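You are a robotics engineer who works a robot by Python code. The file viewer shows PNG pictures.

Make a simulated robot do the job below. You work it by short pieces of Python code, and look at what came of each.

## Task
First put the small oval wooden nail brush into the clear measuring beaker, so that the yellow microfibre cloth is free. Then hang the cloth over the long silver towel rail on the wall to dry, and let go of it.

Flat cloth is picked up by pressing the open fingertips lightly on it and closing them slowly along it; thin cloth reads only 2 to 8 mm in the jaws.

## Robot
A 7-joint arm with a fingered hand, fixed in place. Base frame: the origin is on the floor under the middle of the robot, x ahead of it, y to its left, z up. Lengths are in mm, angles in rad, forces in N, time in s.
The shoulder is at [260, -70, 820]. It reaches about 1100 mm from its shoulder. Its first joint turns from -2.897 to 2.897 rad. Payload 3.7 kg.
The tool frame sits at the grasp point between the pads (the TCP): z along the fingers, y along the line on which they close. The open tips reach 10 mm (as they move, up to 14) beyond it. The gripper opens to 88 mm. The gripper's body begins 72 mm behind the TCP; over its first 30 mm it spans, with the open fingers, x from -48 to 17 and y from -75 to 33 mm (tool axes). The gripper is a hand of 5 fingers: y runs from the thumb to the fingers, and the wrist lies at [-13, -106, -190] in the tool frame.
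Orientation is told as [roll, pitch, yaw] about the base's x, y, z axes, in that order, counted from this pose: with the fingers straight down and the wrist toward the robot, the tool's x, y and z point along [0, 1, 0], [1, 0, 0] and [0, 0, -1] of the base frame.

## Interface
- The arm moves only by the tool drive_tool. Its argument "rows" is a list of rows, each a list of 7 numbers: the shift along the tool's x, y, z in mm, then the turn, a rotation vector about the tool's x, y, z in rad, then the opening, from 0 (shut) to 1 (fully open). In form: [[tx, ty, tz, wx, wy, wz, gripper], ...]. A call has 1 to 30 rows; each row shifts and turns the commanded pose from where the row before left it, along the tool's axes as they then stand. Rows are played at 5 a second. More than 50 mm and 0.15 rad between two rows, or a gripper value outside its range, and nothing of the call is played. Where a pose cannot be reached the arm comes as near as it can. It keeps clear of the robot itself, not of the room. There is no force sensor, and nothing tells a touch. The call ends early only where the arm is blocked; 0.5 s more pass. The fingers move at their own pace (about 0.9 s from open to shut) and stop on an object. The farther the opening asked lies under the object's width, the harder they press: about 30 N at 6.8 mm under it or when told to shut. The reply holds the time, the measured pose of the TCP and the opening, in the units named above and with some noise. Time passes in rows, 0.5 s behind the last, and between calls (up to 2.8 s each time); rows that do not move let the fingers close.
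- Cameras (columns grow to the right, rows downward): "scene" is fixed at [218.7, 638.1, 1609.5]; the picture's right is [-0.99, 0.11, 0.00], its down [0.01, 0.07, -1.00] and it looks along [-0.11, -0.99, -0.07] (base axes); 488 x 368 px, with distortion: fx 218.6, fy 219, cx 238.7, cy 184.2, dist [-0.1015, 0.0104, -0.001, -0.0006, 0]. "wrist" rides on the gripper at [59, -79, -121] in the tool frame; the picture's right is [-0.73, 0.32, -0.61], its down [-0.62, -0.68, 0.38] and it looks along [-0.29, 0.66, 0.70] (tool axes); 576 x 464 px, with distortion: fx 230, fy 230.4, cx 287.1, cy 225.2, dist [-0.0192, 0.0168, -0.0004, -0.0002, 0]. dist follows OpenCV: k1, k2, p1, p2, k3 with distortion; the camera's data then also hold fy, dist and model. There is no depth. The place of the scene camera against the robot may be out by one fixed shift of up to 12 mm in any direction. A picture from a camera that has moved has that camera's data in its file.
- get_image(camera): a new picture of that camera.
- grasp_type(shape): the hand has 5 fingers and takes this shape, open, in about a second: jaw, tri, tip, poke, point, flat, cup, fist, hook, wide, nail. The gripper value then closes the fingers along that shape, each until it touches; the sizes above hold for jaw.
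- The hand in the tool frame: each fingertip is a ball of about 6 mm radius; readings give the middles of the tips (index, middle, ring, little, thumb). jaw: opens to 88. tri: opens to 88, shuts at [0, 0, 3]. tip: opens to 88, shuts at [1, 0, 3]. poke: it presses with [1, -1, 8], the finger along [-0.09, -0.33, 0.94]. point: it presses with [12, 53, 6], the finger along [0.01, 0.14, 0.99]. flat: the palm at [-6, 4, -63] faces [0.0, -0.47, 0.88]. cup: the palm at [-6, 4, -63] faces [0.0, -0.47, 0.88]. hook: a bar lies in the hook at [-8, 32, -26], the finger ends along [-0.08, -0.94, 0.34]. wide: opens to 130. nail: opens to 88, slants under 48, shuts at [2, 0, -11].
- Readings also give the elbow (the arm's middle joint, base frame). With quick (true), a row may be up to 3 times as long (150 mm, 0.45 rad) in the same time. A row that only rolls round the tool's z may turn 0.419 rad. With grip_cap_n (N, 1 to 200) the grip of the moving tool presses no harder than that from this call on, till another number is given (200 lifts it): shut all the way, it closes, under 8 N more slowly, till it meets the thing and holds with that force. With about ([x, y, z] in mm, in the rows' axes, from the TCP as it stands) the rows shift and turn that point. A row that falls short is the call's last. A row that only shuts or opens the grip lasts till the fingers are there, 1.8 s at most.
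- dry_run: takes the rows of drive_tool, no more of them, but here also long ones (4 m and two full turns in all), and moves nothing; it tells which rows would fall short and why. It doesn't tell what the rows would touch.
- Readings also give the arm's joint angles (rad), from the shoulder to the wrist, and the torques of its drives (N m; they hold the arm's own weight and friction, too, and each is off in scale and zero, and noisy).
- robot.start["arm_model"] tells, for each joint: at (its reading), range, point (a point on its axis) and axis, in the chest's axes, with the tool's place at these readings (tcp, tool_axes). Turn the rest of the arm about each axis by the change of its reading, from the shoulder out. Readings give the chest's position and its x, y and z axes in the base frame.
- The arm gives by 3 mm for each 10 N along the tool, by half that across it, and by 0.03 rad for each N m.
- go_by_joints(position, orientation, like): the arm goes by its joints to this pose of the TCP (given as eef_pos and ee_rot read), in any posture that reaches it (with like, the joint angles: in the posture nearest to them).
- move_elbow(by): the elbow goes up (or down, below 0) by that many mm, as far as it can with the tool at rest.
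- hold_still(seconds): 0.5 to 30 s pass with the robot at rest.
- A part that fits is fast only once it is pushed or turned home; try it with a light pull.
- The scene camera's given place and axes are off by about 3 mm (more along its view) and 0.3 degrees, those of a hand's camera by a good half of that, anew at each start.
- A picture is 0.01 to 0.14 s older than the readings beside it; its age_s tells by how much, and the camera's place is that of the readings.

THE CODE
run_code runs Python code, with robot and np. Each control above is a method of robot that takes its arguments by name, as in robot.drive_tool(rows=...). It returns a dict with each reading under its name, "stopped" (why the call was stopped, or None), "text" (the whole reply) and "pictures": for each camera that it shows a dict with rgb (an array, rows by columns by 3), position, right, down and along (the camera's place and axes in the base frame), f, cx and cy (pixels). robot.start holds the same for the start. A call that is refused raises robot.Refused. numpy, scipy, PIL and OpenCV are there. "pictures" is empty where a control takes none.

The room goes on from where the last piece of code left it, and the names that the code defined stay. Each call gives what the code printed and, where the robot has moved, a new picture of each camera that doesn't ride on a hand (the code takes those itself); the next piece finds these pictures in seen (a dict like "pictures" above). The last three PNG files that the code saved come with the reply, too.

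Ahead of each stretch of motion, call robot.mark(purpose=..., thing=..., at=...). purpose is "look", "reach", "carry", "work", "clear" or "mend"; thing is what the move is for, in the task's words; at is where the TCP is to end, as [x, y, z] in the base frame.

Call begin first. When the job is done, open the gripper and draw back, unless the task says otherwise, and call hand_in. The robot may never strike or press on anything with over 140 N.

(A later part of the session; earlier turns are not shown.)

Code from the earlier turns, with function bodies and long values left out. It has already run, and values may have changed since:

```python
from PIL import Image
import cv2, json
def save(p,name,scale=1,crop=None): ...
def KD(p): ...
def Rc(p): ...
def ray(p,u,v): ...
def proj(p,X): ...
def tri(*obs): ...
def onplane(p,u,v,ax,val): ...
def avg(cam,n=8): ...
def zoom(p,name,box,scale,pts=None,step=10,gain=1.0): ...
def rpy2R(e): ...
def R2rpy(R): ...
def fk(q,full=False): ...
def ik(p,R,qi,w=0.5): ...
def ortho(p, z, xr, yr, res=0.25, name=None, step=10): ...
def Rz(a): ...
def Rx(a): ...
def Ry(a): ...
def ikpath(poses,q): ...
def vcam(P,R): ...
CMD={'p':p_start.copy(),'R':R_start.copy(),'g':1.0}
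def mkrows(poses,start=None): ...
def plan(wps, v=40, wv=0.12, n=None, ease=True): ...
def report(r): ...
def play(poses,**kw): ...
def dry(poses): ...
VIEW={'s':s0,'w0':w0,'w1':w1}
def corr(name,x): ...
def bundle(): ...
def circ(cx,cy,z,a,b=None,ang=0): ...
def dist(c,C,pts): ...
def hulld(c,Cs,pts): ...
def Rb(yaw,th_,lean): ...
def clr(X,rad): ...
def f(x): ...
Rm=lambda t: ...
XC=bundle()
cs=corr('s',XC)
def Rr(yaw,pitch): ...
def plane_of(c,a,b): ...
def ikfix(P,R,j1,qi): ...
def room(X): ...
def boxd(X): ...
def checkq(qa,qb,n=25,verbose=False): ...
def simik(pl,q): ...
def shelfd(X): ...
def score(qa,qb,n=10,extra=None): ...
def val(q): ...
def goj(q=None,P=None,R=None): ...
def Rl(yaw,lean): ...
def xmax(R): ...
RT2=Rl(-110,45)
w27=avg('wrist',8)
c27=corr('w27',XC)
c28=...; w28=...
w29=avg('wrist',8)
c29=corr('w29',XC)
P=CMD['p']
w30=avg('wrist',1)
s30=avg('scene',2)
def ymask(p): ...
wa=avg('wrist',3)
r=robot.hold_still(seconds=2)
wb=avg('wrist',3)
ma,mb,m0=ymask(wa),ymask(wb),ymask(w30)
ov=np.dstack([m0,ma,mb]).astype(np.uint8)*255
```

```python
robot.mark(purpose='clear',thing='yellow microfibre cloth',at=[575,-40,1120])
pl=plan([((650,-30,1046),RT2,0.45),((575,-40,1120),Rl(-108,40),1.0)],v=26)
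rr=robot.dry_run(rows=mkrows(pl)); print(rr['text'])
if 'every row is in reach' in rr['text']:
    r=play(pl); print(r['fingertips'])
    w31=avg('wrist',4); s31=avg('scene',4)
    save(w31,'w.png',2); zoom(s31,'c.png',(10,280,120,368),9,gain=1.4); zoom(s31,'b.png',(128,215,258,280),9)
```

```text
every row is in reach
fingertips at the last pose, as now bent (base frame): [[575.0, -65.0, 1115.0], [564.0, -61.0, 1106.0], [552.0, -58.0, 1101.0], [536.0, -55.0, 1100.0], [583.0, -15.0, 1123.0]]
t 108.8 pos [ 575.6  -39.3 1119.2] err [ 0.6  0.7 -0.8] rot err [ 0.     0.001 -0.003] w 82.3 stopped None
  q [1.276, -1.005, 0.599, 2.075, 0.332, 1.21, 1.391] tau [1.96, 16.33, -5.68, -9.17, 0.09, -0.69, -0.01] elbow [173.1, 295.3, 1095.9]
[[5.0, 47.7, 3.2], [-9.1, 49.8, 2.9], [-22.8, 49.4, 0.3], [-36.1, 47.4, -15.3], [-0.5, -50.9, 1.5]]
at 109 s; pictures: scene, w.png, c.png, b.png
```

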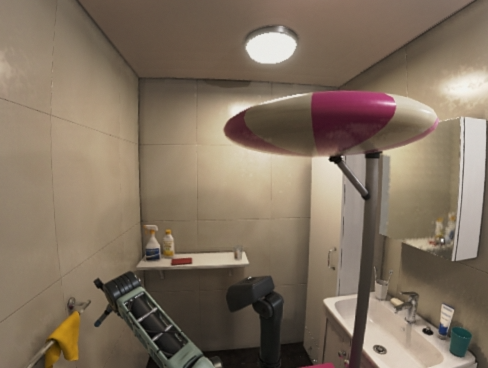

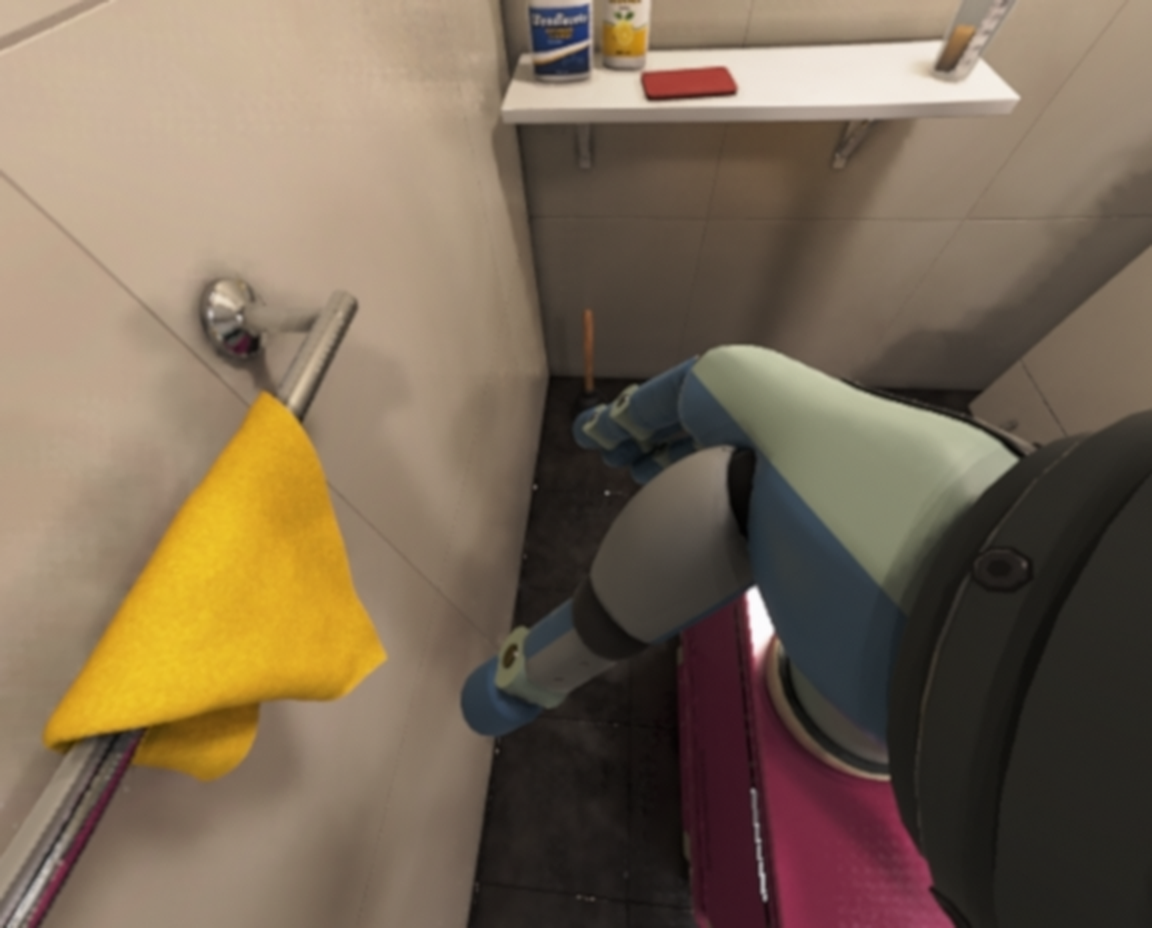

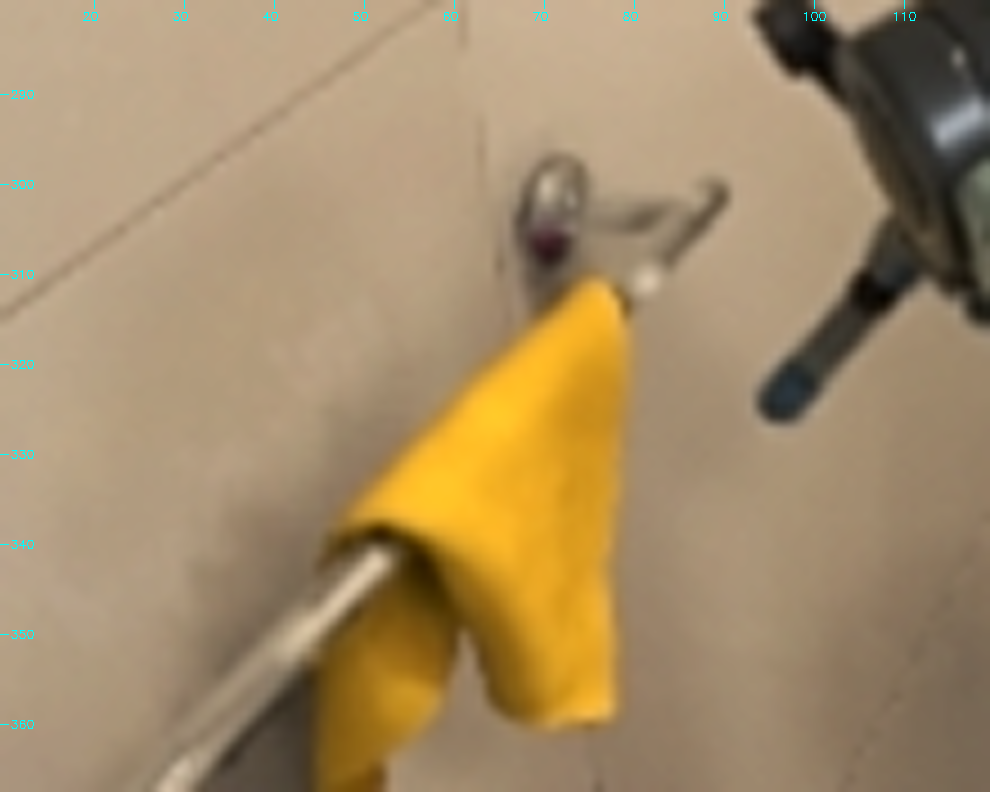

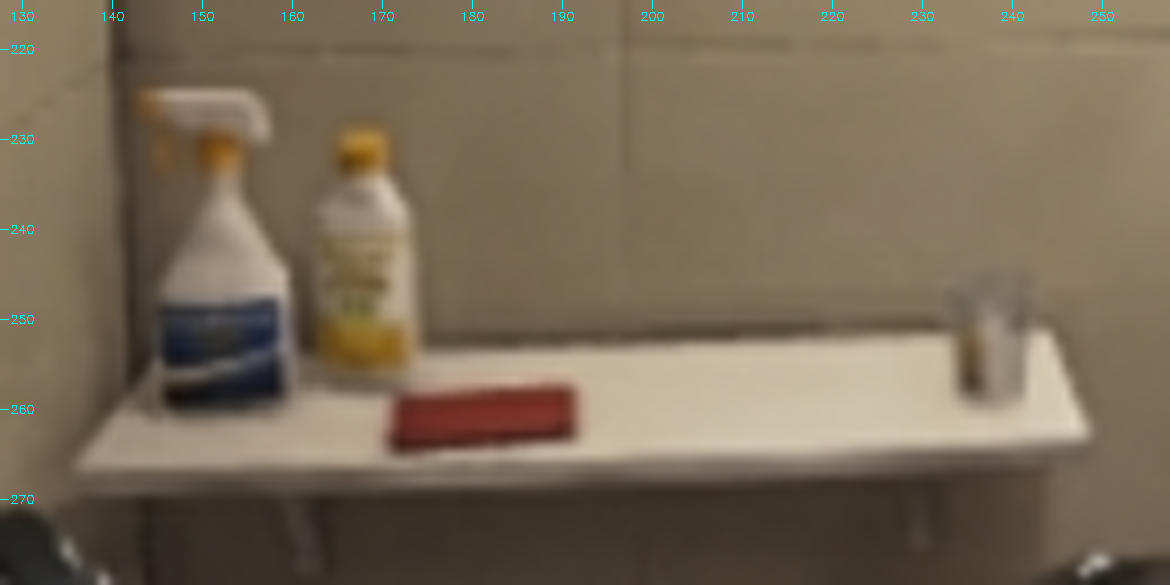

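```python
r=robot.hold_still(seconds=3); report(r)
w32=avg('wrist',4); s32=avg('scene',4)
print(ymask(w31).sum(),ymask(w32).sum(),(ymask(w31)^ymask(w32)).sum())
VIEW['w32']=w32; c32=corr('w32',XC)
print('front tip',tri((cs,77.5,359),(c32,193,328)))
```

```text
t 111.8 pos [ 575.6  -39.3 1119.2] err [ 0.6  0.7 -0.8] rot err [ 0.     0.001 -0.003] w 82.3 stopped None
  q [1.276, -1.005, 0.599, 2.075, 0.332, 1.21, 1.391] tau [1.84, 16.47, -5.6, -9.32, 0.01, -0.61, -0.01] elbow [173.1, 295.3, 1095.9]
16760 16764 32
front tip (array([686.143, -13.903, 971.999]), [1.5, 1.5])
at 112 s; pictures: scene
```

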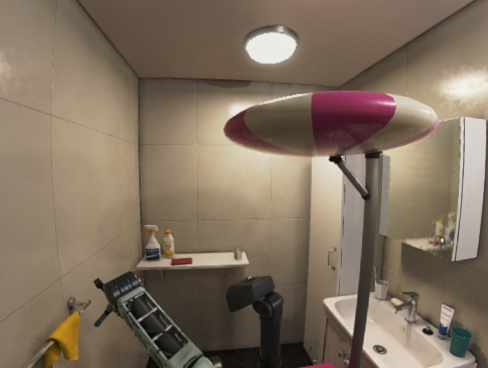

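Request:
hand_in()

```text
Handed in.
```

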